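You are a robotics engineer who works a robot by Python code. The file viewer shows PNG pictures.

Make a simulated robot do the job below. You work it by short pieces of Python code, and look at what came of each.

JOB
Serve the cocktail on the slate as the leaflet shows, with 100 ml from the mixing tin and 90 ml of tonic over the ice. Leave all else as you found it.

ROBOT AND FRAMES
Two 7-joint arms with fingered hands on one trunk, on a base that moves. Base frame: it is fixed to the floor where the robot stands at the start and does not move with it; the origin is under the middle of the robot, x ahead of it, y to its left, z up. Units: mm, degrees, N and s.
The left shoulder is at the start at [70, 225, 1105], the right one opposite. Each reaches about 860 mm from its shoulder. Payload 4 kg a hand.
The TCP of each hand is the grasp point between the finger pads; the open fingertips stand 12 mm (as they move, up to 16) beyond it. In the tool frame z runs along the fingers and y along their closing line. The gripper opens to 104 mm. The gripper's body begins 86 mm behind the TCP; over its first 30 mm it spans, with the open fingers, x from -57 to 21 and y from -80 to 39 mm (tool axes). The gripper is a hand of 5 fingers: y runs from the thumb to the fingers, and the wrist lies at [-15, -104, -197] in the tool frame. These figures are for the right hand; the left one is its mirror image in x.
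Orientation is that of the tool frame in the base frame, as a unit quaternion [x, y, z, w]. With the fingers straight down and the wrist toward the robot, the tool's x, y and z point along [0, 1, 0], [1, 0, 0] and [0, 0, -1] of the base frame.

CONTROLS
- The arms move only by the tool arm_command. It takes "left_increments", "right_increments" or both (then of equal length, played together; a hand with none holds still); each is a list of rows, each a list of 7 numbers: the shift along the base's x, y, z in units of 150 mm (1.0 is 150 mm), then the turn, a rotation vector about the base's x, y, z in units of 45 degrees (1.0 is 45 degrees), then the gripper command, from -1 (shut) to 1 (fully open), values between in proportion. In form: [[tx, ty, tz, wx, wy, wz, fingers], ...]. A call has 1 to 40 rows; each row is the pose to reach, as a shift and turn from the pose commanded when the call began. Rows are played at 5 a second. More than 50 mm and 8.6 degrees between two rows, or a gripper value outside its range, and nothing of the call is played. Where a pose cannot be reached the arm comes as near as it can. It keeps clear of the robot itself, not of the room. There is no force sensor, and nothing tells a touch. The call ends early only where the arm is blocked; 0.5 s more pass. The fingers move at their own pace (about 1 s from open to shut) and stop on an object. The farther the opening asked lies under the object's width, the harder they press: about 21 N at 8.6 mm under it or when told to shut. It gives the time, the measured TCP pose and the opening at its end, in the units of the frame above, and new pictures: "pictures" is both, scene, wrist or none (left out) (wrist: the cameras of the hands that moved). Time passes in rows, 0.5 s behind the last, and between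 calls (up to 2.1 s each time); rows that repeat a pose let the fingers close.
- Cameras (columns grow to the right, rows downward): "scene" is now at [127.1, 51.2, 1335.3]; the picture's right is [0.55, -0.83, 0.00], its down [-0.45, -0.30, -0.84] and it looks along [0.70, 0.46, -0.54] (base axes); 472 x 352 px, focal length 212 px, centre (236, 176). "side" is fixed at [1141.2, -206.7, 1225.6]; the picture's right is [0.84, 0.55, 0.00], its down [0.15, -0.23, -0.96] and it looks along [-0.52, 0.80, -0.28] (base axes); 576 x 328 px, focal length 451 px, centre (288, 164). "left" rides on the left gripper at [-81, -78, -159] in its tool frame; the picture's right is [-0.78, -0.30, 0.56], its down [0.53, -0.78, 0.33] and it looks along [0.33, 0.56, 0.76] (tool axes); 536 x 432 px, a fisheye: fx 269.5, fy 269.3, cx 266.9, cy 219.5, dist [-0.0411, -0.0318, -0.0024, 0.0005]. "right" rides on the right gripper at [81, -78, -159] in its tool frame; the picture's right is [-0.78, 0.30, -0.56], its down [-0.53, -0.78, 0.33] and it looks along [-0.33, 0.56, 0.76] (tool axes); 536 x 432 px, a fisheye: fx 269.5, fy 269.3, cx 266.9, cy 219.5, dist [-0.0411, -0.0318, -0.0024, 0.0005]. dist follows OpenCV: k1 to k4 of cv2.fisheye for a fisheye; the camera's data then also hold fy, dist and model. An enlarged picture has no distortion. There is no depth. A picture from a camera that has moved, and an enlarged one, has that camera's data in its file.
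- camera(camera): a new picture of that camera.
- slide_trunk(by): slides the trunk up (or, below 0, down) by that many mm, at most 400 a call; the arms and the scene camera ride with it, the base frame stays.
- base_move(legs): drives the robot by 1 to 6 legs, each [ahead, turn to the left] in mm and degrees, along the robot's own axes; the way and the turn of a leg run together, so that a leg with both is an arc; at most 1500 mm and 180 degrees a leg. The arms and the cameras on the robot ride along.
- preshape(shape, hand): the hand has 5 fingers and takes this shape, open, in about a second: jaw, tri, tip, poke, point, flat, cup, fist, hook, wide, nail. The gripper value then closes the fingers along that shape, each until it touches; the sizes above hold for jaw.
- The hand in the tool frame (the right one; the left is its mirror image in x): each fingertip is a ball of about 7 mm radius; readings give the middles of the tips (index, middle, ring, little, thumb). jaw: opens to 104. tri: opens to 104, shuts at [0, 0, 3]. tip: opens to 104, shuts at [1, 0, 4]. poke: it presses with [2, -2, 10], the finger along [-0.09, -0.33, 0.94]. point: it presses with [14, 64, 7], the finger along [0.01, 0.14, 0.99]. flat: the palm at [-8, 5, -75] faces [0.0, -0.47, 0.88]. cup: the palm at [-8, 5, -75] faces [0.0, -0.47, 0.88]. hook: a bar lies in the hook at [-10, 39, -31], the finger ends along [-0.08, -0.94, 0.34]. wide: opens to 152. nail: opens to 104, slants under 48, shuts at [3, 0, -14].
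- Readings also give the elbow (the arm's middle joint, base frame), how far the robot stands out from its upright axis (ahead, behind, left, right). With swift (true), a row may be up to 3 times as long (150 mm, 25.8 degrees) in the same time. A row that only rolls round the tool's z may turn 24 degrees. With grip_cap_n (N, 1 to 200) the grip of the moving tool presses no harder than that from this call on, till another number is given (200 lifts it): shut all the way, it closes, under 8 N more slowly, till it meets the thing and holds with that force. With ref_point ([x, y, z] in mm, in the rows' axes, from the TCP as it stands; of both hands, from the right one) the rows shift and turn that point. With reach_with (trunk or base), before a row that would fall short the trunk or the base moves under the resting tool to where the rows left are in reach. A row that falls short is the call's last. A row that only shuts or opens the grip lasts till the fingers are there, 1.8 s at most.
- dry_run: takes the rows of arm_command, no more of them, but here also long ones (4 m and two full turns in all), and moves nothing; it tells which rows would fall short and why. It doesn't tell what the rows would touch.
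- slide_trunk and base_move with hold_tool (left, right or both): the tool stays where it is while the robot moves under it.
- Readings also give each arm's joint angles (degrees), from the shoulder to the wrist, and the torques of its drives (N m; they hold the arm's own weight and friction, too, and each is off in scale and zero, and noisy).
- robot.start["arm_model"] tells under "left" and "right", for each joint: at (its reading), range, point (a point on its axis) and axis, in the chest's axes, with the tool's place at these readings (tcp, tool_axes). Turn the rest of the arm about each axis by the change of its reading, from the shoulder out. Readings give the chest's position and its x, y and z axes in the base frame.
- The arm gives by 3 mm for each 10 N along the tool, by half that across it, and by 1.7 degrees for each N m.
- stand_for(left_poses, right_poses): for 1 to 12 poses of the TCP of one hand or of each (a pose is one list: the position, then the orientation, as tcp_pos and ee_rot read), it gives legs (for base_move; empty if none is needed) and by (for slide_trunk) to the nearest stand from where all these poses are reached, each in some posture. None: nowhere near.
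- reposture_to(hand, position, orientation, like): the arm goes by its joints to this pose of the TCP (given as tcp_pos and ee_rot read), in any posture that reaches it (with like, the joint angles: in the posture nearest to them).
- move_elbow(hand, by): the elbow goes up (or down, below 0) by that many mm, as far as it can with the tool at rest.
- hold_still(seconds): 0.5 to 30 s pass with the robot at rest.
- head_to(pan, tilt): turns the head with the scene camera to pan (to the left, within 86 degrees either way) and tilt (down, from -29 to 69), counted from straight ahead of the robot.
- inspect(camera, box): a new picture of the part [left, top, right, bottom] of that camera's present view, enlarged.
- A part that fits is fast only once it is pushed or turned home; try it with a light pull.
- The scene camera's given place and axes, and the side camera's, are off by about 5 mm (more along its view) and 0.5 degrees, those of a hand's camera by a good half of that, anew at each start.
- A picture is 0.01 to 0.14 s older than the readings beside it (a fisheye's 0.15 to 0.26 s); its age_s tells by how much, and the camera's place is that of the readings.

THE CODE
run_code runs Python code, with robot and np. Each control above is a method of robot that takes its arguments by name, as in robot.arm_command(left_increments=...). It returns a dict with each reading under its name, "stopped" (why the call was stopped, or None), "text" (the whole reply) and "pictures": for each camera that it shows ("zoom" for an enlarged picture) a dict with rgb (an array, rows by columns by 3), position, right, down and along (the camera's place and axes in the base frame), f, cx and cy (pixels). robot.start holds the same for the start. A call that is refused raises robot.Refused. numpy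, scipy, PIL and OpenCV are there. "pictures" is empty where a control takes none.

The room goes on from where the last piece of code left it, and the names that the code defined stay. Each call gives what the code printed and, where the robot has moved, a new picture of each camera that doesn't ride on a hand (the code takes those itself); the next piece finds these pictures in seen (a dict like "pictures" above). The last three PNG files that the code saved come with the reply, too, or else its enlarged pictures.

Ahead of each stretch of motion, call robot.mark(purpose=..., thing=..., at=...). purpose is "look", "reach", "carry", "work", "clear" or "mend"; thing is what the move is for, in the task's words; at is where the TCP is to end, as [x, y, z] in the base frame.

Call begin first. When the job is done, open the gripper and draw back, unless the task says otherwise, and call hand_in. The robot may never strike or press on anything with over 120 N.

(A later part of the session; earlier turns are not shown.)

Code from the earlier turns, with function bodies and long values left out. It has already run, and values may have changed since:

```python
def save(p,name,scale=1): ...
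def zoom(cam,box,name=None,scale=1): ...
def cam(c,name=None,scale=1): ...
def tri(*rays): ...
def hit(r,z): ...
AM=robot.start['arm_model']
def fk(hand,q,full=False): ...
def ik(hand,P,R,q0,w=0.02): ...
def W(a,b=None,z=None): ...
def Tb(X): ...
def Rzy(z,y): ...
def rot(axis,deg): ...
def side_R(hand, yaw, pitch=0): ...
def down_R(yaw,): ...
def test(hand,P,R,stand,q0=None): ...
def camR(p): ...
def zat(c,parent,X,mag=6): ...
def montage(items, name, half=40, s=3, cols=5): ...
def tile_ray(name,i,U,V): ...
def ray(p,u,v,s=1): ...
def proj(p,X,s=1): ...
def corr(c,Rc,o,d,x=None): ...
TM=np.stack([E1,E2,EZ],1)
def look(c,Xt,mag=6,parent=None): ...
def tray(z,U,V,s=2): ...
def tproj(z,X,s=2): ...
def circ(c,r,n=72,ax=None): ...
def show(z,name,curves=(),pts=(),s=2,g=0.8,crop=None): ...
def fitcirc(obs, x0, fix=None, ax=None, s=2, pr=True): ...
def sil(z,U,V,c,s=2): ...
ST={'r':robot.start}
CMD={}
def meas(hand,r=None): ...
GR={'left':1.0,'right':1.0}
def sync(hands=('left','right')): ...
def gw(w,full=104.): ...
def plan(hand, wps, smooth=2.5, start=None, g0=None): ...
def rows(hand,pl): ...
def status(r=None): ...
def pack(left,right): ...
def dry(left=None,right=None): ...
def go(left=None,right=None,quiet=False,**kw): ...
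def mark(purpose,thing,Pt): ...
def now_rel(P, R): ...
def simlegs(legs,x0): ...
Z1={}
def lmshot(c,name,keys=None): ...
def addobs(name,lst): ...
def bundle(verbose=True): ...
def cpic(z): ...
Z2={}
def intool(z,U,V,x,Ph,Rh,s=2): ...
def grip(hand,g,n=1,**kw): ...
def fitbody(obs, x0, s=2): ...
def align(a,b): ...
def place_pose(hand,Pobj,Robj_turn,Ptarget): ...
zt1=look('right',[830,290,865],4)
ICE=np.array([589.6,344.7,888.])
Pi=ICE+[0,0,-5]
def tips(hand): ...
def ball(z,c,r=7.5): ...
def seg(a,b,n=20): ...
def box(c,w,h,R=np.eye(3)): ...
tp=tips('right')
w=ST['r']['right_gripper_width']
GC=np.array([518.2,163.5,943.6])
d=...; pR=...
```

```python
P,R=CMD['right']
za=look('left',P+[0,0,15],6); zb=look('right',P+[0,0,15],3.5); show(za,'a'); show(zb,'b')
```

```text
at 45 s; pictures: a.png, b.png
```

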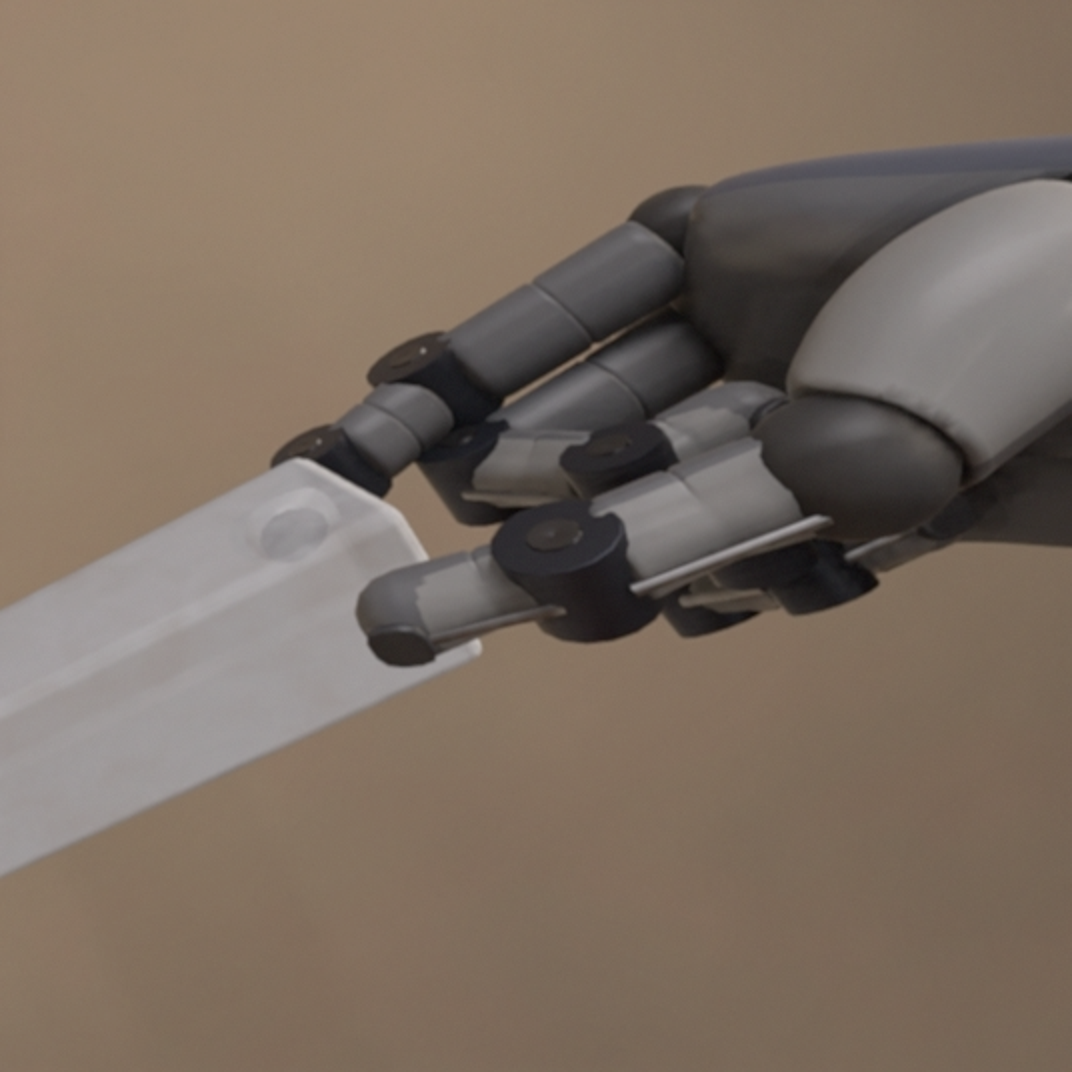

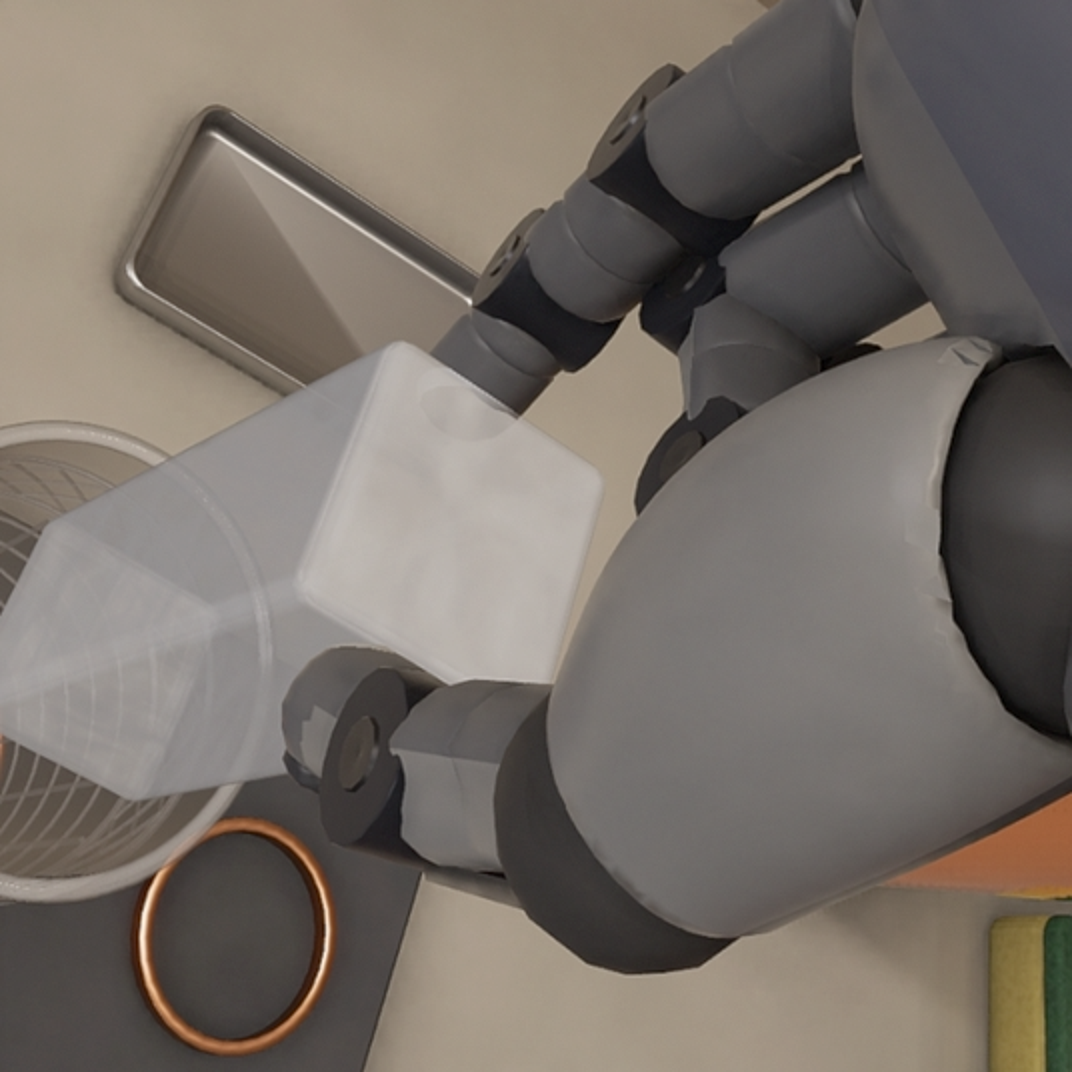

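```python
Ph,Rh=meas('right')
for n,a,b in [('PIP',(411,355),(629,120)),('DIP',(310,443),(510,256)),('thumbIP',(555,536),(355,752)),('ice FL top',(300,459),(402,341)),('ice NL top',(390,505),(298,583))]:
    X,e=tri(tray(za,*a),tray(zb,*b)); print(n,Rh.T@(X-Ph),e)
```

```text
PIP [ 10.3  34.2 -35.8] [1.2, 1.2]
DIP [  6.7  28.1 -11.7] [1.1, 1.1]
thumbIP [  7.8 -33.6 -18.4] [1.7, 1.7]
ice FL top [12.7 14.3 -5.5] [1.3, 1.3]
ice NL top [ 14.5 -16.8  -6. ] [1.0, 1.0]
at 45 s; pictures: none, as the robot has not moved
```

```python
Pr=np.array([519.0,165.8,943.8])
pR=plan('right',[(Pr+[0,0,25],None,None,22),(Pr,None,None,8)])
go(right=pR)
tp=tips('right')
for c,m,n in(('left',5,'a'),('side',5,'b'),('right',3,'c')):
    z=look(c,GC+[0,0,-10],m); show(z,n,[circ(GC-[0,0,1.8],37.2)])
```

```text
t 47.6 stopped None
left [379.2  24.8 905.7] err [-0.8 -0.2  0.7] [ 0.1  0.1 -0.1] w 98.4 q [-22.4, 31.7, -39.9, 122.4, 91.4, 41.5, 7.9] elbow [  81.3 -393.2  936.6]
right [518.4 166.2 945.1] err [-0.6  0.4  1.3] [ 0.3  0.  -0. ] w 26.5 q [85.1, 26.8, -96.2, 108.0, -134.3, 79.0, -93.1] elbow [ 832.4   -7.6 1182.7]
at 48 s; pictures: scene, side, a.png, b.png, c.png
```

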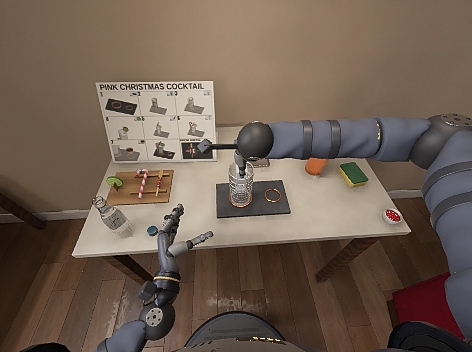

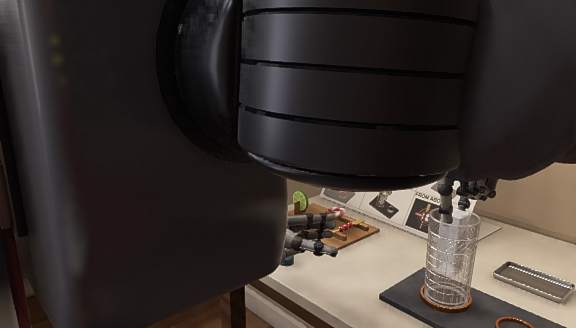

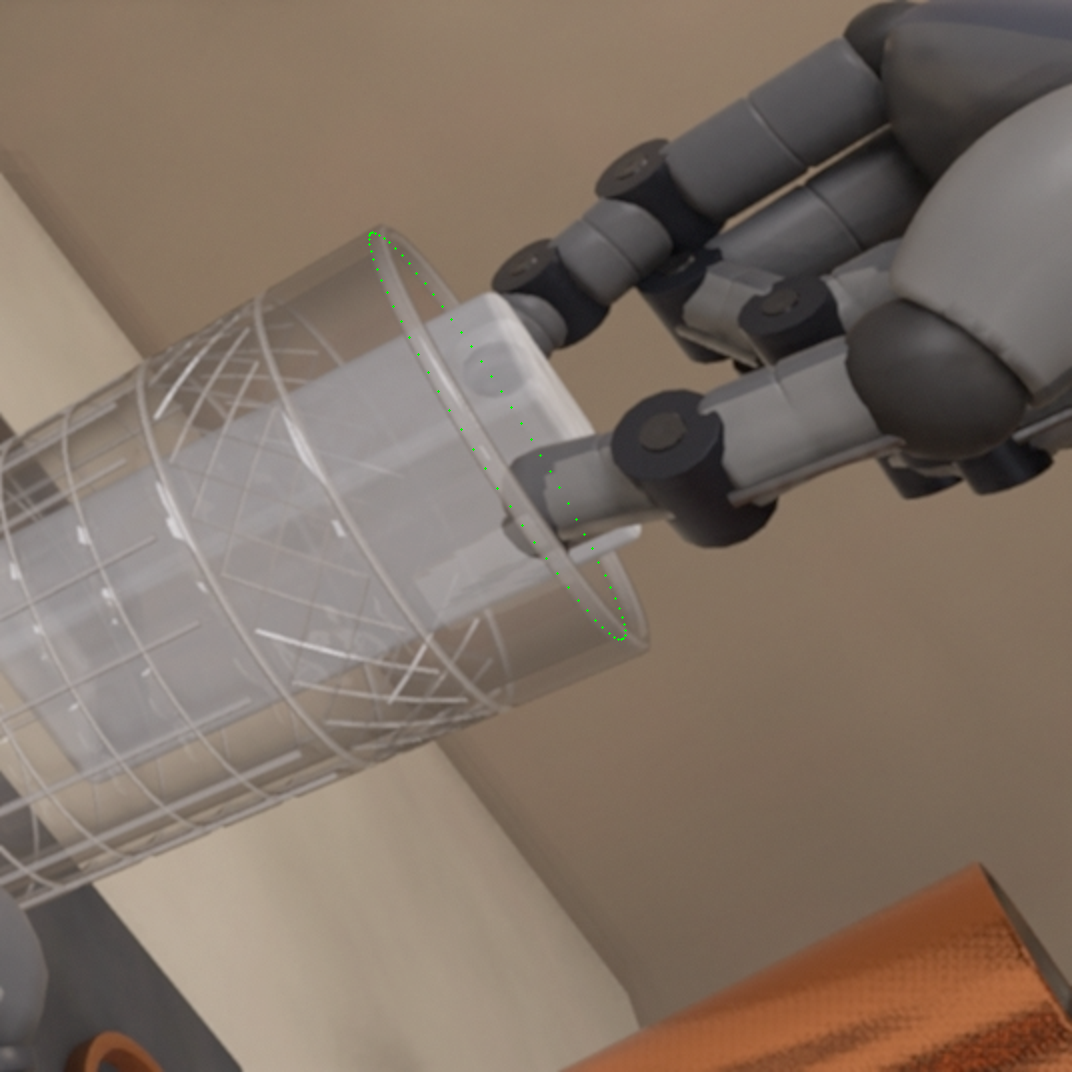

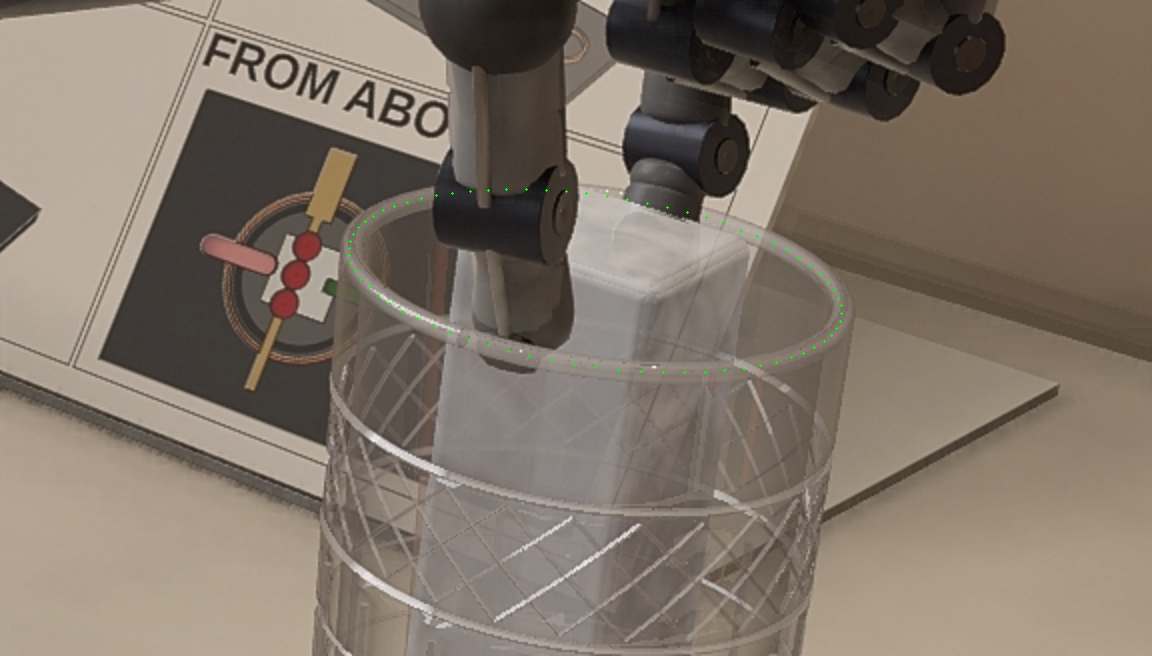

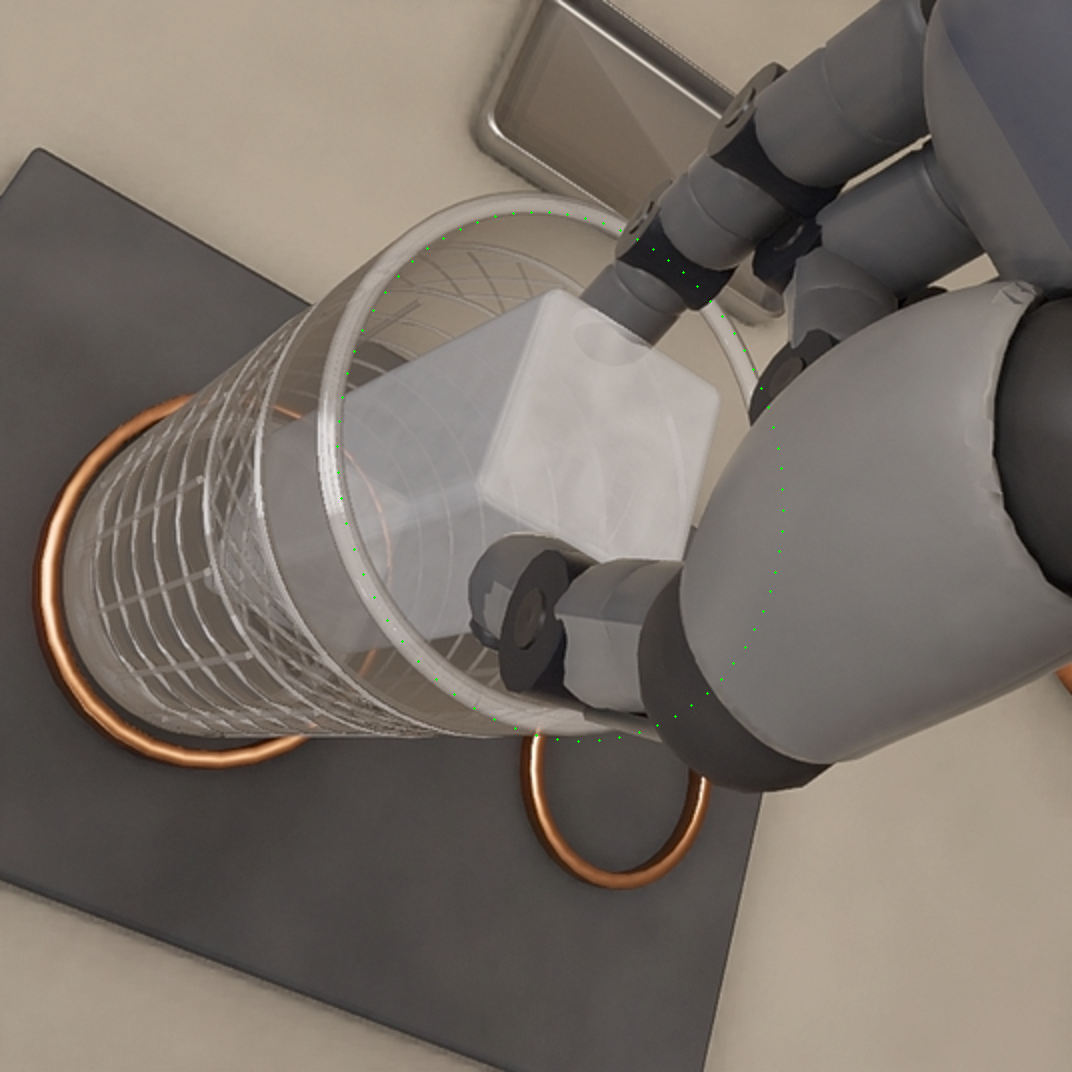

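```python
P,R=CMD['right']; P1=P+[0,0,-3]
pR=[(P+[0,0,-2],R,gw(22)),(P1,R,gw(26)),(P1,R,gw(29.5)),(P1,R,gw(33)),(P1,R,gw(36.5))]
go(right=pR); print(ST['r']['right_fingertips'])
for c,m,n in(('left',2.5,'a'),('side',2.8,'b')):
    z=look(c,GC+[0,0,-70],m); show(z,n,[circ(GC-[0,0,1.8],37.2)])
```

```text
t 49.3 stopped None
left [379.4  24.5 905.8] err [-0.6 -0.5  0.8] [ 0.3 -0.1 -0.1] w 98.4 q [-22.4, 31.7, -39.9, 122.4, 91.4, 41.5, 7.9] elbow [  81.3 -393.2  936.6]
right [517.1 164.7 941.9] err [-1.9 -1.1  1.1] [ 0.3  0.  -0. ] w 37.5 q [84.7, 26.8, -96.4, 108.0, -134.8, 78.8, -92.9] elbow [ 833.6   -9.  1177.7]
[[0.2, 24.2, 3.9], [-7.9, -2.9, -48.2], [-25.4, -6.6, -56.9], [-36.3, -6.9, -63.0], [0.2, -26.0, 3.0]]
at 49 s; pictures: scene, side, a.png, b.png
```

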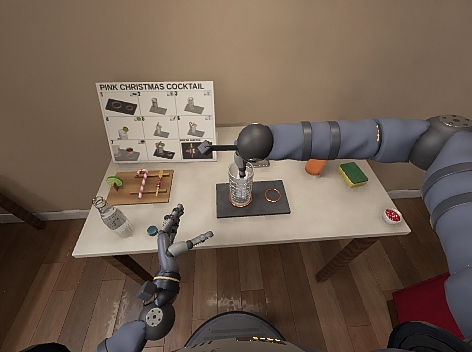

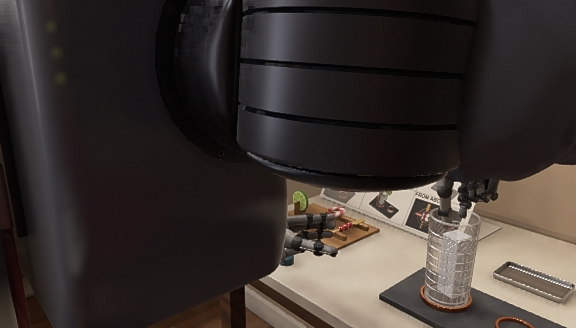

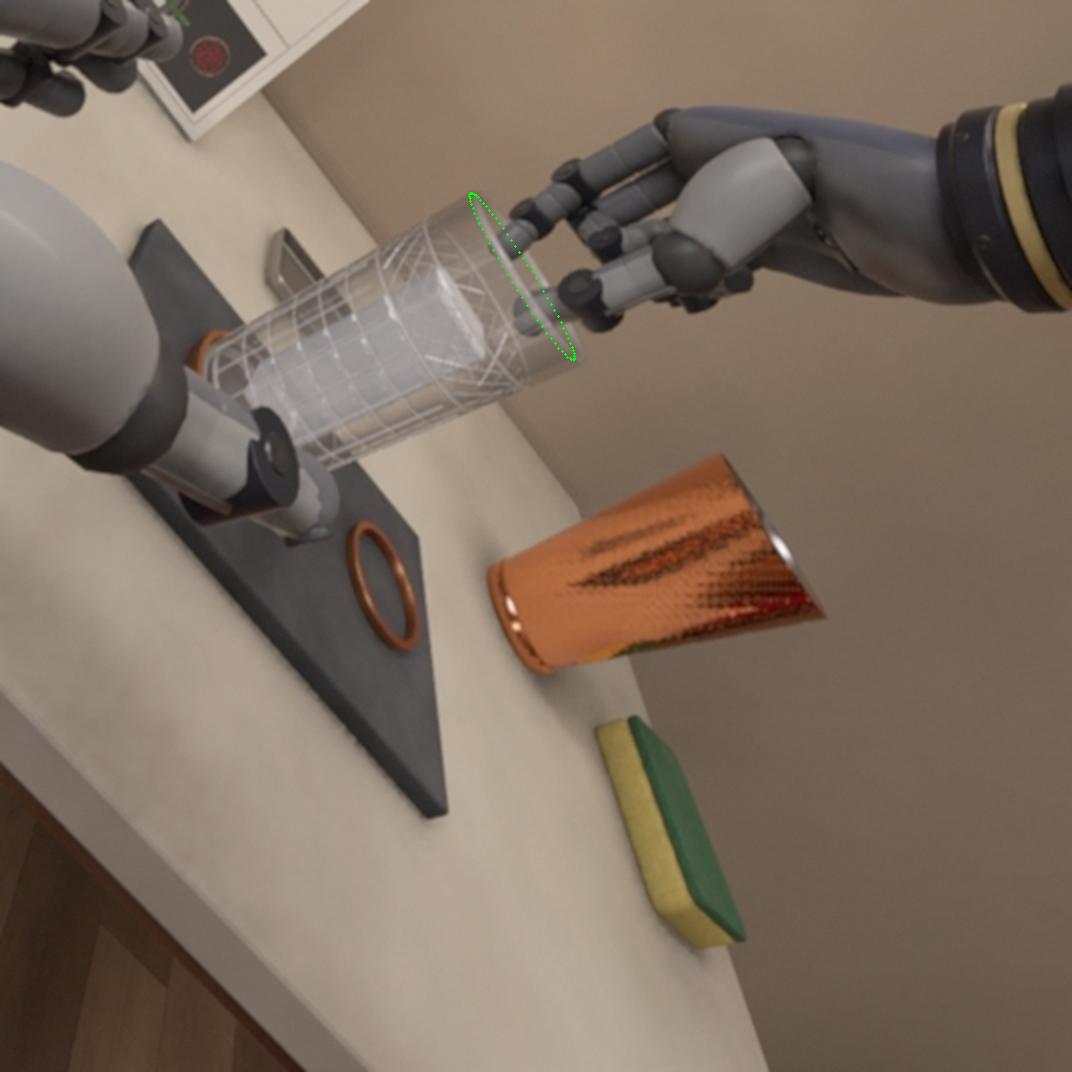

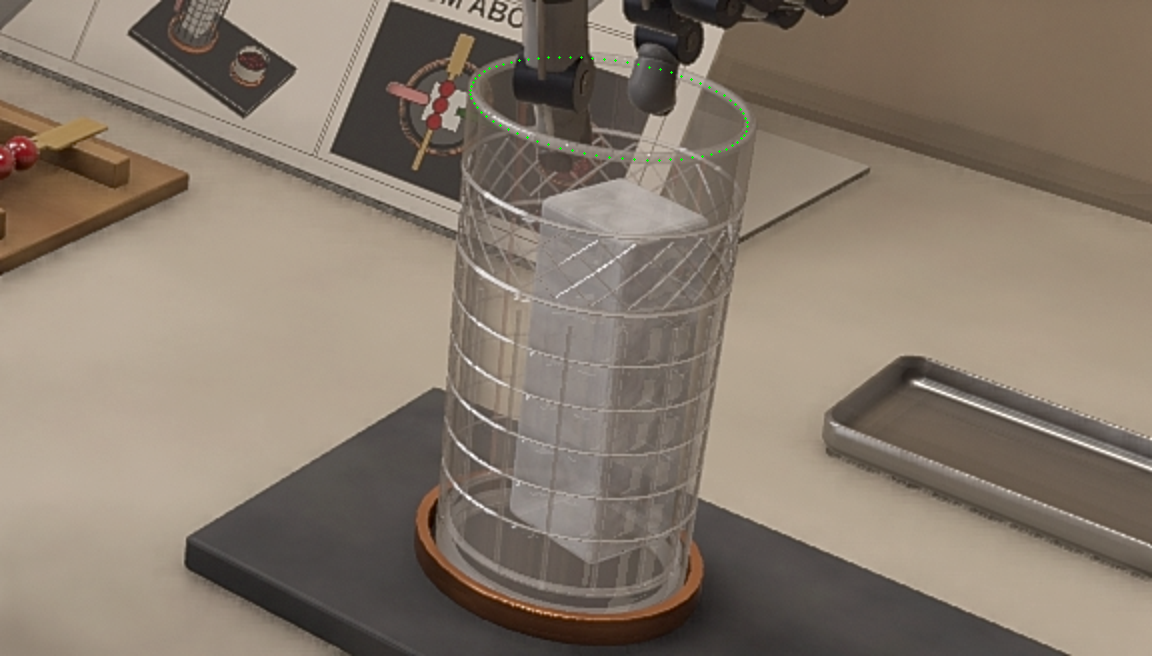

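```python
tr=fitcirc([(Z1['tin'],[(407,184),(440,162),(495,156),(555,168),(586,194),(555,214),(495,219),(440,207)]),(zt1,[(563,310),(580,243),(645,210),(730,243),(795,313),(760,573),(700,556)]),(Z2['tin','scene'],[(397,143),(425,96),(495,78),(420,199),(465,229)])],[830,290,955,45])
tb=fitcirc([(Z1['tin'],[(405,470),(430,495),(470,503),(505,497),(524,477)]),(zt1,[(217,620),(235,680),(280,727),(335,741)]),(Z2['tin','scene'],[(313,492),(340,537),(410,564),(460,551)])],[tr[0],tr[1],783,32])
zl=look('left',[tr[0],tr[1],865],5); show(zl,'a',[circ(tr[:3],tr[3]),circ(tb[:3],tb[3])])
for l,r_ in [((407,200),(585,205)),((408,300),(561,305)),((408,400),(537,405)),((408,450),(526,455))]:
    print(sil(Z1['tin'],*l,tr),sil(Z1['tin'],*r_,tr))
zs=look('side',[518,163,870],2.8); ZEMPTY={'side':zs,'left':look('left',[518,163,870],4),'sideb':look('side',[518,163,825],6)}
show(ZEMPTY['sideb'],'b'); show(ZEMPTY['left'],'c')
```

```text
[817.9 284.9 953.1  45.9] rms px 1.5
[819.  285.9 783.3  32.7] rms px 0.9
(np.float64(943.3), 46.5) (np.float64(948.0), 45.5)
(np.float64(886.8), 40.9) (np.float64(891.2), 40.1)
(np.float64(827.7), 35.5) (np.float64(831.6), 34.4)
(np.float64(797.1), 32.8) (np.float64(800.7), 32.0)
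at 49 s; pictures: a.png, b.png, c.png
```

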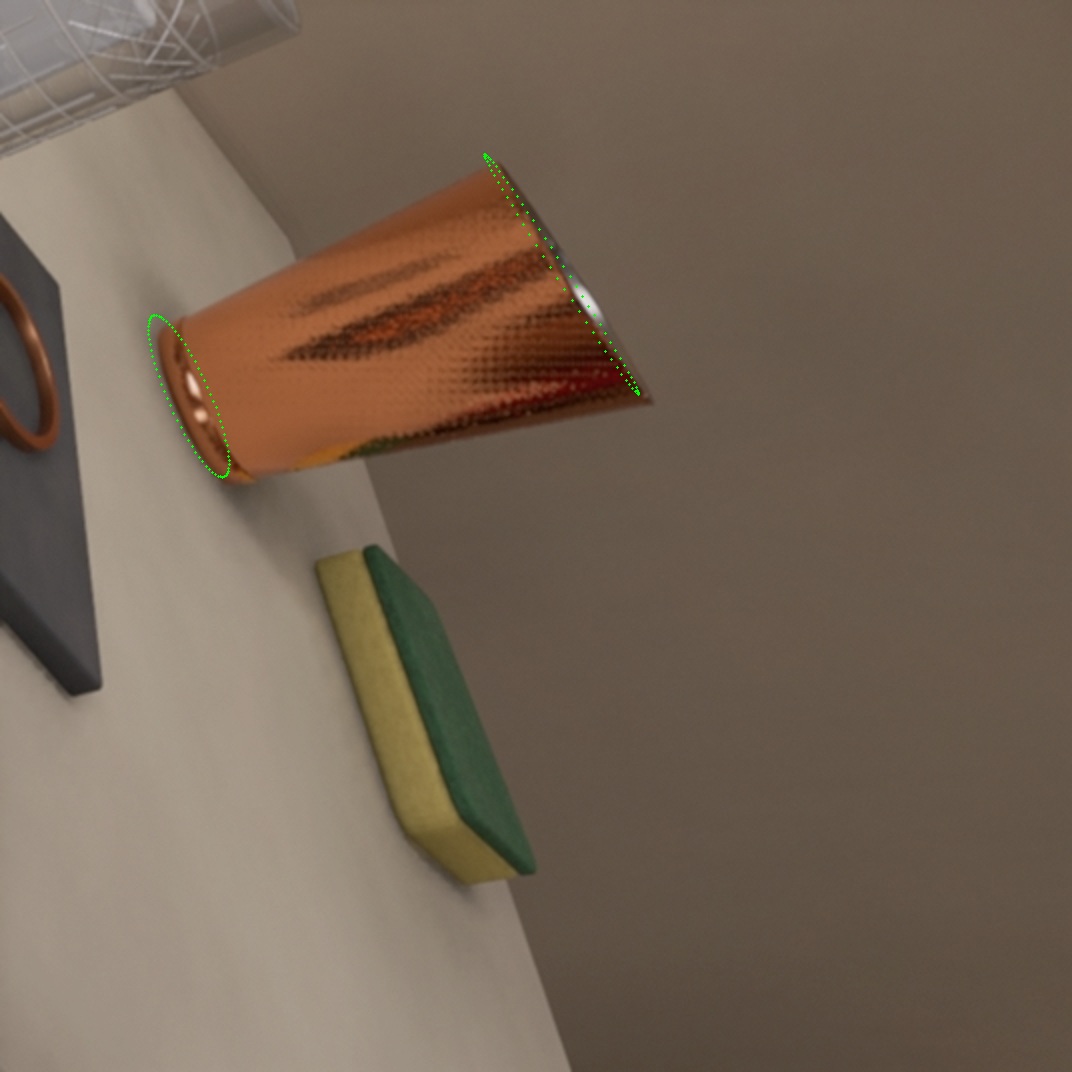

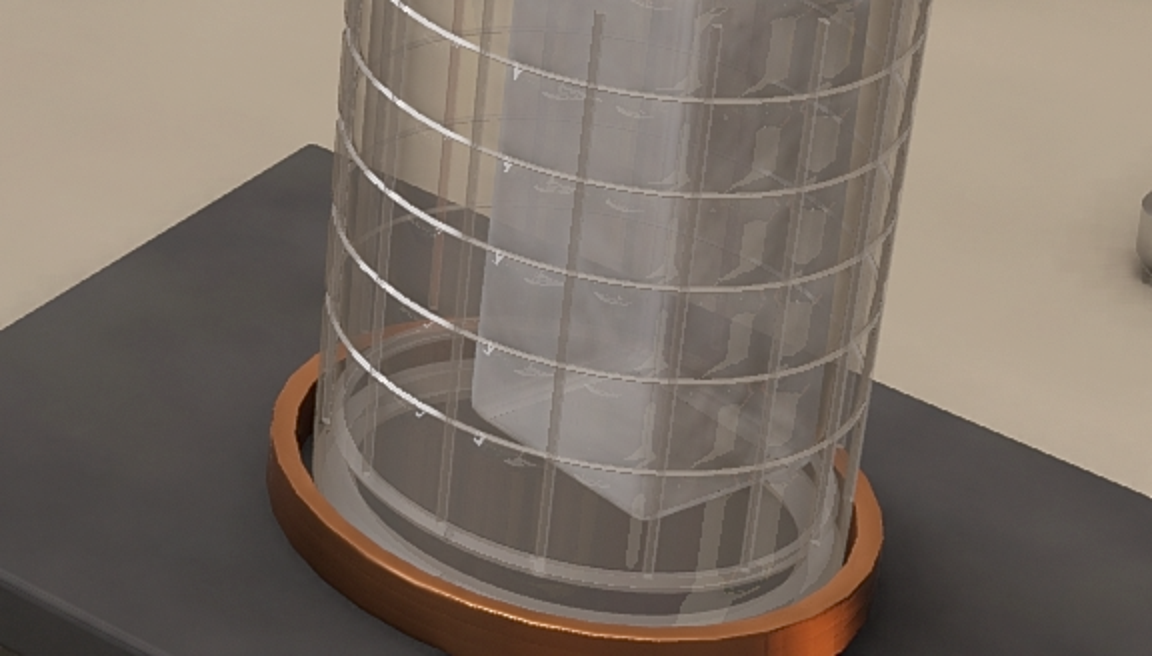

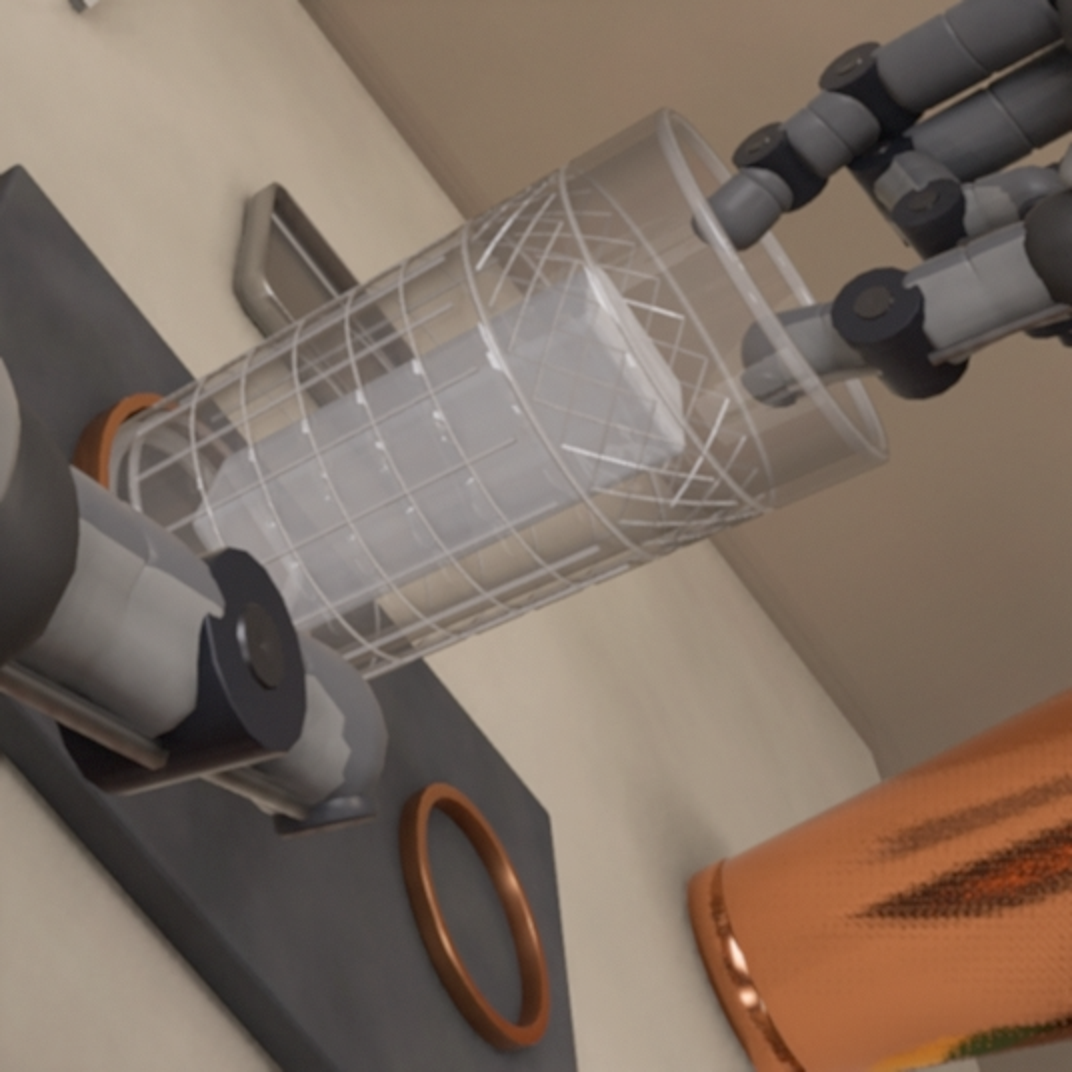

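```python
TIN=np.array([818.5,285.3,780.])
P,R=CMD['right']
Pu=np.array([560,150,1010.])
mark('clear','ice',Pu)
go(right=plan('right',[(P+[0,0,40],None,None,20),(Pu,None,None,30)],smooth=2))
Rt=side_R('right',20); dz=Rt[:,2]; Pt=TIN+[0,0,88]+9*dz
mark('reach','mixing tin',Pt)
r=robot.preshape(shape='jaw',hand='right'); ST['r']=r; GR['right']=1.0
pR=plan('right',[([760,110,960],rot([0,0,1],12)@side_R('right',0,40),1,36),(Pt-110*dz+[0,0,5],Rt,1,30),(Pt,Rt,1,20)],smooth=3)
print(len(pR)); d=dry(right=pR)
```

```text
t 51.0 stopped None
left [379.4  24.7 905.7] err [-0.6 -0.3  0.7] [ 0.1  0.  -0.2] w 98.4 q [-22.4, 31.7, -39.9, 122.4, 91.4, 41.5, 7.9] elbow [  81.3 -393.2  936.6]
right [ 558.3  149.1 1011.8] err [-1.7 -0.9  1.8] [ 0.4  0.2 -0. ] w 35.8 q [91.5, 35.0, -91.8, 116.0, -126.3, 82.6, -97.1] elbow [ 878.1  -33.3 1215.7]
26
right hand would fall short: row 14, 15, 16, 17, 18, 19, 20, 21, 22, 23, 24, 25, 26 (row 14: joint 3, 5 at its end (1 is at the shoulder); short by 14.0 mm and 4.0 degrees; another posture of the arm reaches the last pose; with reach_with the robot looks for a place from which the rows are in reach)
right fingertips at the last pose, as now bent (base frame): [[1378.0, 550.0, 875.0], [1375.0, 552.0, 858.0], [1371.0, 549.0, 841.0], [1371.0, 532.0, 826.0], [1262.0, 540.0, 869.0]]
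at 52 s; pictures: scene, side
```

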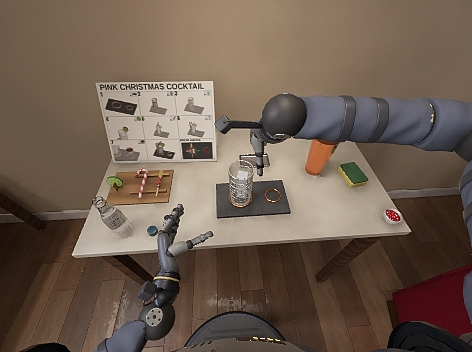

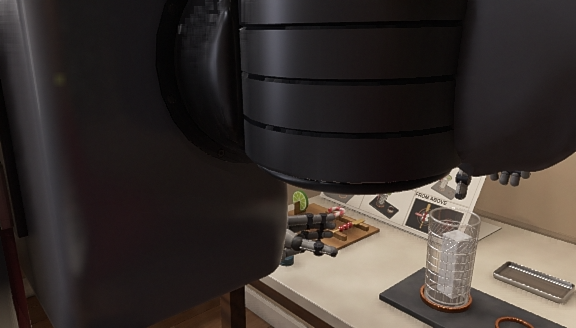

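```python
def chest():
    r=ST['r']; return Tb(r['chest position']), TM.T@np.array(r['chest axes']).T
def fkt(hand,q):
    c,A=chest(); P,R,pts=fk(hand,q,True); return c+A@P, A@R, c+pts@A.T
def ikt(hand,P,R,q0,w=0.02):
    c,A=chest(); return ik(hand,A.T@(np.array(P,float)-c),A.T@R,np.array(q0,float),w)
def sols(hand,P,R,n=40,seed=0):
    rg=np.array(AM[hand]['range']); rs=np.random.RandomState(seed); out=[]
    for i in range(n):
        q,e=ikt(hand,P,R,rg[:,0]+rs.rand(7)*(rg[:,1]-rg[:,0]),0.003)
        if e<1: out.append((q,fkt(hand,q)[2][3],np.minimum(q-rg[:,0],rg[:,1]-q).min()))
    out.sort(key=lambda o:(np.sign(o[0][5]),o[0][0]))
    return out
def pour_pose(hand,lip,yaw,tilt,lip_tool):
    R=rot([0,0,1],yaw)@rot([0,1,0],-tilt if hand=='right' else tilt)@side_R(hand,0)
    return np.array(lip,float)-R@np.array(lip_tool,float),R
for n,(P,R) in {'pre':(Pt-110*dz,Rt),'pour':pour_pose('right',[535,170,960],25,78,[85,-46,-9])}.items():
    print(n,P)
    for q,el,m in sols('right',P,R):
        if m>8: print('  ',q,el,round(m))
print(fkt('right',ST['r']['right_joint angles'])[0])
```

```text
pre [853.  190.4 868. ]
   [  -8.2   27.7   -6.6   93.4  -81.9  -24.7 -159.9] [ 847.  -334.1  915. ] 12
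   [  -7.     7.9   13.2   93.4 -108.9   -3.6 -151.8] [ 745.4 -330.2  881.9] 20
   [  -6.9    7.2   13.9   93.4 -113.9   -3.  -147.4] [ 742.  -329.4  881.4] 25
   [  -6.6    6.1   15.    93.4 -129.9   -1.9 -132.5] [ 736.2 -327.8  880.5] 29
   [ -5.8   3.4  17.8  93.4 127.8  -2.  -32.8] [ 721.5 -323.3  878.8] 26
   [-4.1 -1.1 22.5 93.4 97.7 -6.8 -7.1] [ 697.6 -314.1  877.6] 22
   [   3.    49.4  -37.7   93.4  -68.2  -48.7 -149.3] [ 939.4 -286.3  985.2] 23
   [   9.    53.5  -47.9   93.4  -64.9  -54.1 -146.3] [ 953.4 -268.2 1004.3] 26
   [   9.6   53.8  -48.9   93.4  -64.6  -54.5 -146.1] [ 954.5 -266.5 1006.1] 26
   [  45.7   59.5 -100.2   93.4  -50.9  -72.9 -133.2] [ 973.1 -184.7 1076.7] 39
   [  52.5   58.5 -109.7   93.4  -48.2  -75.8 -130.6] [ 970.8 -169.  1088.2] 37
   [-8.6 22.4 -1.1 93.4 94.7 19.  18.3] [ 820.9 -337.2  903.3] 45
   [-8.6 19.1  2.2 93.4 92.2 15.5 17.6] [ 804.2 -337.7  897. ] 42
   [-7.5 10.4 10.7 93.4 81.2  6.3 20.5] [ 758.8 -333.1  884.4] 33
   [ -6.    4.2  17.   93.4 -29.3   1.4 125. ] [ 725.7 -324.7  879.2] 27
   [ -6.    4.   17.1  93.4 -35.    1.5 130.6] [ 724.9 -324.4  879.1] 27
   [ -6.    4.   17.1  93.4 -35.4   1.5 131. ] [ 724.8 -324.4  879.1] 27
   [ -5.4   2.3  18.9  93.4 -67.    3.1 160.9] [ 715.7 -321.3  878.3] 11
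   [ -1.5  44.8 -28.9  93.4 108.6  43.2  27.9] [ 922.1 -302.   966.8] 51
   [  2.4  48.9 -36.6  93.4 111.4  48.1  30.3] [ 937.6 -288.2  983.1] 51
   [ 12.2  55.  -52.9  93.4 116.6  56.4  35. ] [ 958.5 -259.7 1012.8] 47
   [ 38.   59.8 -89.5  93.4 126.3  69.6  44.1] [ 973.7 -201.6 1063.7] 38
pour [615.2 217.3 987.3]
   [   3.4  -12.4   11.1   91.8  132.3  -42.5 -120.1] [ 629.7 -268.6  886.8] 11
   [  27.4   39.2  -62.    91.8 -108.1  -58.1  160.8] [ 893.8 -181.4  975.6] 11
   [  32.5   40.9  -69.6   91.8 -103.4  -62.4  159.4] [ 901.3 -166.6  991.1] 13
   [  35.5   41.7  -74.    91.8 -100.8  -64.8  158.8] [ 904.5 -158.1 1000.1] 13
   [ 44.1  42.8 -86.5  91.8 -94.2 -71.6 157.9] [ 909.4 -134.2 1025.3] 14
   [ 50.   42.7 -94.9  91.8 -90.  -76.2 157.7] [ 909.5 -118.2 1042.2] 14
   [ 50.2  42.7 -95.2  91.8 -89.8 -76.4 157.7] [ 909.5 -117.7 1042.7] 14
   [  9.1  23.7 -29.3  91.8  38.2  38.8  -1.4] [ 821.3 -245.7  908.6] 47
   [  9.7  24.7 -30.7  91.8  40.5  39.6  -2.9] [ 826.3 -243.1  911.4] 48
   [ 10.5  25.8 -32.4  91.8  42.9  40.5  -4.5] [ 831.7 -240.1  914.5] 49
   [ 10.5  25.9 -32.5  91.8  43.1  40.6  -4.6] [ 832.1 -239.9  914.7] 49
   [ 18.5  34.1 -47.6  91.8  60.6  49.5 -14.5] [ 871.2 -210.3  945.4] 52
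   [ 34.8  41.5 -73.1  91.8  78.7  64.3 -21.1] [ 903.9 -159.9  998.2] 51
   [ 42.2  42.7 -83.8  91.8  84.4  70.2 -22. ] [ 908.8 -139.4 1019.8] 45
   [ 48.8  42.8 -93.2  91.8  89.2  75.3 -22.3] [ 909.7 -121.5 1038.7] 40
[ 558.2  150.  1010.3]
at 52 s; pictures: none, as the robot has not moved
```

```python
HP=np.array([[6,60,10],[-28,62,8],[-45,60,-12],[0,-62,10],[81,-78,-159],[100,-95,-175],[-15,-104,-197],[0,30,-80],[-57,0,-100],[0,0,0]],float)
def handpts(hand,P,R):
    H=HP*([1,1,1] if hand=='right' else [-1,1,1]); return P+H@R.T
OBST={'glass':(518,163,40,944),'tin':(818.5,285,47,953),'bottle':(140,70,27,958)}
def clear(X):
    out={}
    for k,(a,b,r,zt_) in OBST.items():
        dr=np.maximum(np.hypot(X[:,0]-a,X[:,1]-b)-r,0); dzz=np.maximum(X[:,2]-zt_,0); out[k]=round(float(np.hypot(dr,dzz).min()))
    out['zmin']=round(float(X[:,2].min())); return out
def simjoint(hand,q0,q1,n=12):
    for t in np.linspace(0,1,n):
        q=np.array(q0)*(1-t)+np.array(q1)*t; P,R,pts=fkt(hand,q); print(round(t,2),P,clear(handpts(hand,P,R)),'wrist',pts[5])
q0=ST['r']['right_joint angles']
Ppre=np.array([850,150,930.])
q1,e=ikt('right',Ppre,Rt,[-3,40,-25,100,105,40,25]); print(q1,e)
simjoint('right',q0,q1)
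```

```text
[-12.9  50.5 -19.2 110.8 118.7  45.7  16.9] 0.0075508752964404445
0.0 [ 558.2  150.  1010.3] {'glass': 60, 'tin': 194, 'bottle': 370, 'zmin': 1000} wrist [ 573.7   44.7 1207.1]
0.09 [516.4  60.5 970.8] {'glass': 13, 'tin': 260, 'bottle': 348, 'zmin': 928} wrist [ 583.8   49.4 1183.8]
0.18 [477.5 -18.7 983.8] {'glass': 89, 'tin': 316, 'bottle': 311, 'zmin': 920} wrist [ 597.3   53.  1158.6]
0.27 [ 452.6  -66.5 1034.9] {'glass': 149, 'tin': 316, 'bottle': 304, 'zmin': 973} wrist [ 614.    54.6 1131.4]
0.36 [ 449.2  -73.3 1100.7] {'glass': 120, 'tin': 291, 'bottle': 324, 'zmin': 1040} wrist [ 633.6   53.4 1102.4]
0.45 [ 470.2  -42.6 1157.6] {'glass': 80, 'tin': 268, 'bottle': 363, 'zmin': 1010} wrist [ 655.7   48.6 1072.1]
0.55 [ 513.6   12.5 1188.3] {'glass': 98, 'tin': 251, 'bottle': 415, 'zmin': 979} wrist [ 680.    39.6 1041.2]
0.64 [ 574.1   74.6 1184.7] {'glass': 145, 'tin': 243, 'bottle': 436, 'zmin': 976} wrist [ 706.    25.9 1010.7]
0.73 [ 644.5  127.9 1148.2] {'glass': 166, 'tin': 230, 'bottle': 470, 'zmin': 982} wrist [733.4   7.6 981.8]
0.82 [ 717.8  160.9 1086.4] {'glass': 154, 'tin': 158, 'bottle': 521, 'zmin': 956} wrist [761.8 -15.1 955.5]
0.91 [ 787.8  168.4 1010.1] {'glass': 180, 'tin': 76, 'bottle': 574, 'zmin': 933} wrist [790.5 -41.6 932.9]
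1.0 [850. 150. 930.] {'glass': 231, 'tin': 88, 'bottle': 625, 'zmin': 873} wrist [819.4 -71.1 914.9]
at 52 s; pictures: none, as the robot has not moved
```

```python
Ppre=Pt-115*dz+[0,0,25]
q1,e=ikt('right',Ppre,Rt,[-3,40,-25,100,105,40,25]); print(q1,e)
wps=[]
for t in np.linspace(0,1,15)[1:]:
    q=np.array(q0)*(1-t)+np.array(q1)*t; q[5]-=22*np.sin(np.pi*t); P,R,pts=fkt('right',q)
    off=np.interp(t,[0,.15,.35,.6,.85,1],[0,.75,1,.65,.2,0])
    P=P+off*np.array([170,10,25])
    wps.append((P,R,1,44,8.3))
wps[-1]=(Ppre,Rt,1,40,8.3)
pR=plan('right',wps,smooth=2)
print(len(pR))
for P,R,g in pR[::2]: print(P,clear(handpts('right',P,R)),'wrist',P+R@[-15,-104,-197])
if len(pR)<=40: d=dry(right=pR)
```

```text
[ -5.3  44.3 -22.2  98.8 112.3  40.4  21.2] 0.0033128333499019913
50
[ 560.5  145.5 1008.6] {'glass': 55, 'tin': 191, 'bottle': 376, 'zmin': 997} wrist [ 579.7   46.8 1207.9]
[563.8 117.2 999.6] {'glass': 35, 'tin': 190, 'bottle': 395, 'zmin': 974} wrist [ 611.5   52.2 1207.8]
[568.7  85.8 995.6] {'glass': 23, 'tin': 203, 'bottle': 401, 'zmin': 954} wrist [ 650.9   59.  1201.5]
[ 575.7   58.2 1005.2] {'glass': 43, 'tin': 219, 'bottle': 402, 'zmin': 951} wrist [ 690.2   65.6 1196.8]
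[ 574.8   36.6 1021.3] {'glass': 68, 'tin': 232, 'bottle': 397, 'zmin': 958} wrist [ 718.5   71.6 1188.5]
[ 566.3   21.1 1042.9] {'glass': 93, 'tin': 247, 'bottle': 387, 'zmin': 975} wrist [ 735.3   75.2 1178.3]
[ 562.7   15.4 1067.7] {'glass': 117, 'tin': 260, 'bottle': 382, 'zmin': 998} wrist [ 751.7   80.1 1167.4]
[ 562.3   15.8 1093.9] {'glass': 142, 'tin': 239, 'bottle': 383, 'zmin': 1028} wrist [ 766.4   81.6 1155.8]
[ 568.2   25.5 1117.7] {'glass': 162, 'tin': 201, 'bottle': 390, 'zmin': 1061} wrist [ 781.8   85.2 1143.2]
[ 574.5   39.2 1138.9] {'glass': 182, 'tin': 167, 'bottle': 399, 'zmin': 1075} wrist [ 792.8   85.1 1130.6]
[ 576.    58.2 1152.2] {'glass': 193, 'tin': 139, 'bottle': 403, 'zmin': 1063} wrist [ 794.3   86.  1114.8]
[ 579.1   78.8 1161.1] {'glass': 194, 'tin': 126, 'bottle': 410, 'zmin': 1030} wrist [ 793.6   84.2 1099.6]
[ 586.7  101.5 1163.1] {'glass': 182, 'tin': 129, 'bottle': 421, 'zmin': 1001} wrist [ 794.3   82.7 1083.1]
[ 597.1  123.5 1160. ] {'glass': 174, 'tin': 148, 'bottle': 435, 'zmin': 979} wrist [ 795.1   79.8 1066.6]
[ 610.1  144.6 1151.8] {'glass': 171, 'tin': 173, 'bottle': 453, 'zmin': 964} wrist [ 796.6   76.2 1050. ]
[ 624.4  163.2 1138.7] {'glass': 171, 'tin': 185, 'bottle': 472, 'zmin': 957} wrist [ 797.5   71.3 1031.6]
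[ 639.9  179.9 1122.5] {'glass': 172, 'tin': 175, 'bottle': 493, 'zmin': 959} wrist [ 798.2   65.3 1014.6]
[ 657.1  193.2 1102.6] {'glass': 157, 'tin': 150, 'bottle': 517, 'zmin': 965} wrist [798.6  57.7 995.6]
[ 676.3  204.  1080.6] {'glass': 147, 'tin': 130, 'bottle': 526, 'zmin': 976} wrist [799.4  48.9 977.6]
[ 698.2  211.7 1055.9] {'glass': 143, 'tin': 114, 'bottle': 532, 'zmin': 959} wrist [800.6  38.5 959.3]
[ 723.3  215.6 1028.5] {'glass': 146, 'tin': 98, 'bottle': 545, 'zmin': 940} wrist [802.3  26.2 940.4]
[751.5 216.1 998.8] {'glass': 157, 'tin': 59, 'bottle': 559, 'zmin': 923} wrist [805.4  12.9 923.5]
[784.8 211.4 966. ] {'glass': 178, 'tin': 15, 'bottle': 580, 'zmin': 907} wrist [810.8  -2.2 906.6]
[819.6 200.7 930.4] {'glass': 204, 'tin': 23, 'bottle': 605, 'zmin': 876} wrist [816.5 -19.  890.8]
[850.  187.7 898.1] {'glass': 231, 'tin': 55, 'bottle': 630, 'zmin': 841} wrist [823.  -33.1 879.3]
at 52 s; pictures: none, as the robot has not moved
```

```python
Pf=np.array([760,90,1050.]); 
qf,e=ikt('right',Pf,down_R(0),q0); print(qf,e)
Ppre=np.array([862,125,905.])
q1,e=ikt('right',Ppre,Rt,[-3,40,-25,100,105,40,25]); print(q1,e)
simjoint('right',qf,q1,16)
pR=plan('right',[(Pf,down_R(0),1,40)]); dry(right=pR)
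```

```text
[  95.4   75.3  -87.7  130.  -114.5   73.4 -122.9] 0.009495139365702216
[-18.7  49.9 -17.  108.7 110.8  44.9  24.8] 0.004505406228409712
0.0 [ 760.   90. 1050.] {'glass': 219, 'tin': 126, 'bottle': 565, 'zmin': 1040} wrist [ 775.   -14.4 1247.3]
0.07 [ 706.4   50.8 1023.5] {'glass': 162, 'tin': 153, 'bottle': 538, 'zmin': 992} wrist [ 771.6   -4.6 1230.2]
0.13 [ 655.6   11.7 1018.7] {'glass': 133, 'tin': 216, 'bottle': 484, 'zmin': 967} wrist [ 768.7    4.  1211.6]
0.2 [ 611.8  -20.5 1032.9] {'glass': 138, 'tin': 255, 'bottle': 440, 'zmin': 968} wrist [ 766.3   11.1 1191.6]
0.27 [ 578.1  -40.8 1061. ] {'glass': 165, 'tin': 290, 'bottle': 408, 'zmin': 992} wrist [ 764.7   16.6 1170.2]
0.33 [ 556.8  -46.3 1096. ] {'glass': 199, 'tin': 246, 'bottle': 392, 'zmin': 1036} wrist [ 764.    20.3 1147.6]
0.4 [ 548.6  -36.6 1130.9] {'glass': 206, 'tin': 206, 'bottle': 391, 'zmin': 1068} wrist [ 764.4   22.  1123.8]
0.47 [ 553.4  -13.7 1158.9] {'glass': 180, 'tin': 193, 'bottle': 405, 'zmin': 1035} wrist [ 766.1   21.4 1098.9]
0.53 [ 570.    18.4 1175.3] {'glass': 170, 'tin': 212, 'bottle': 429, 'zmin': 995} wrist [ 769.    18.4 1073.1]
0.6 [ 596.6   55.  1176.8] {'glass': 178, 'tin': 248, 'bottle': 463, 'zmin': 974} wrist [ 773.4   12.5 1046.5]
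0.67 [ 631.2   91.2 1162.5] {'glass': 198, 'tin': 246, 'bottle': 502, 'zmin': 972} wrist [ 779.3    3.7 1019.4]
0.73 [ 672.   122.2 1132.9] {'glass': 174, 'tin': 197, 'bottle': 521, 'zmin': 985} wrist [786.7  -8.5 992.1]
0.8 [ 717.2  144.1 1089.5] {'glass': 163, 'tin': 156, 'bottle': 540, 'zmin': 965} wrist [795.6 -24.4 965. ]
0.87 [ 765.1  153.5 1035. ] {'glass': 173, 'tin': 117, 'bottle': 563, 'zmin': 939} wrist [806.1 -44.2 938.5]
0.93 [814.  147.7 972.3] {'glass': 203, 'tin': 70, 'bottle': 595, 'zmin': 913} wrist [818.  -68.  913.2]
1.0 [862. 125. 905.] {'glass': 247, 'tin': 115, 'bottle': 635, 'zmin': 848} wrist [831.4 -96.1 889.9]
every row is in reach
right fingertips at the last pose, as now bent (base frame): [[1223.0, 419.0, 1048.0], [1238.0, 411.0, 1046.0], [1253.0, 403.0, 1049.0], [1267.0, 397.0, 1066.0], [1197.0, 304.0, 1049.0]]
at 52 s; pictures: scene, side
```

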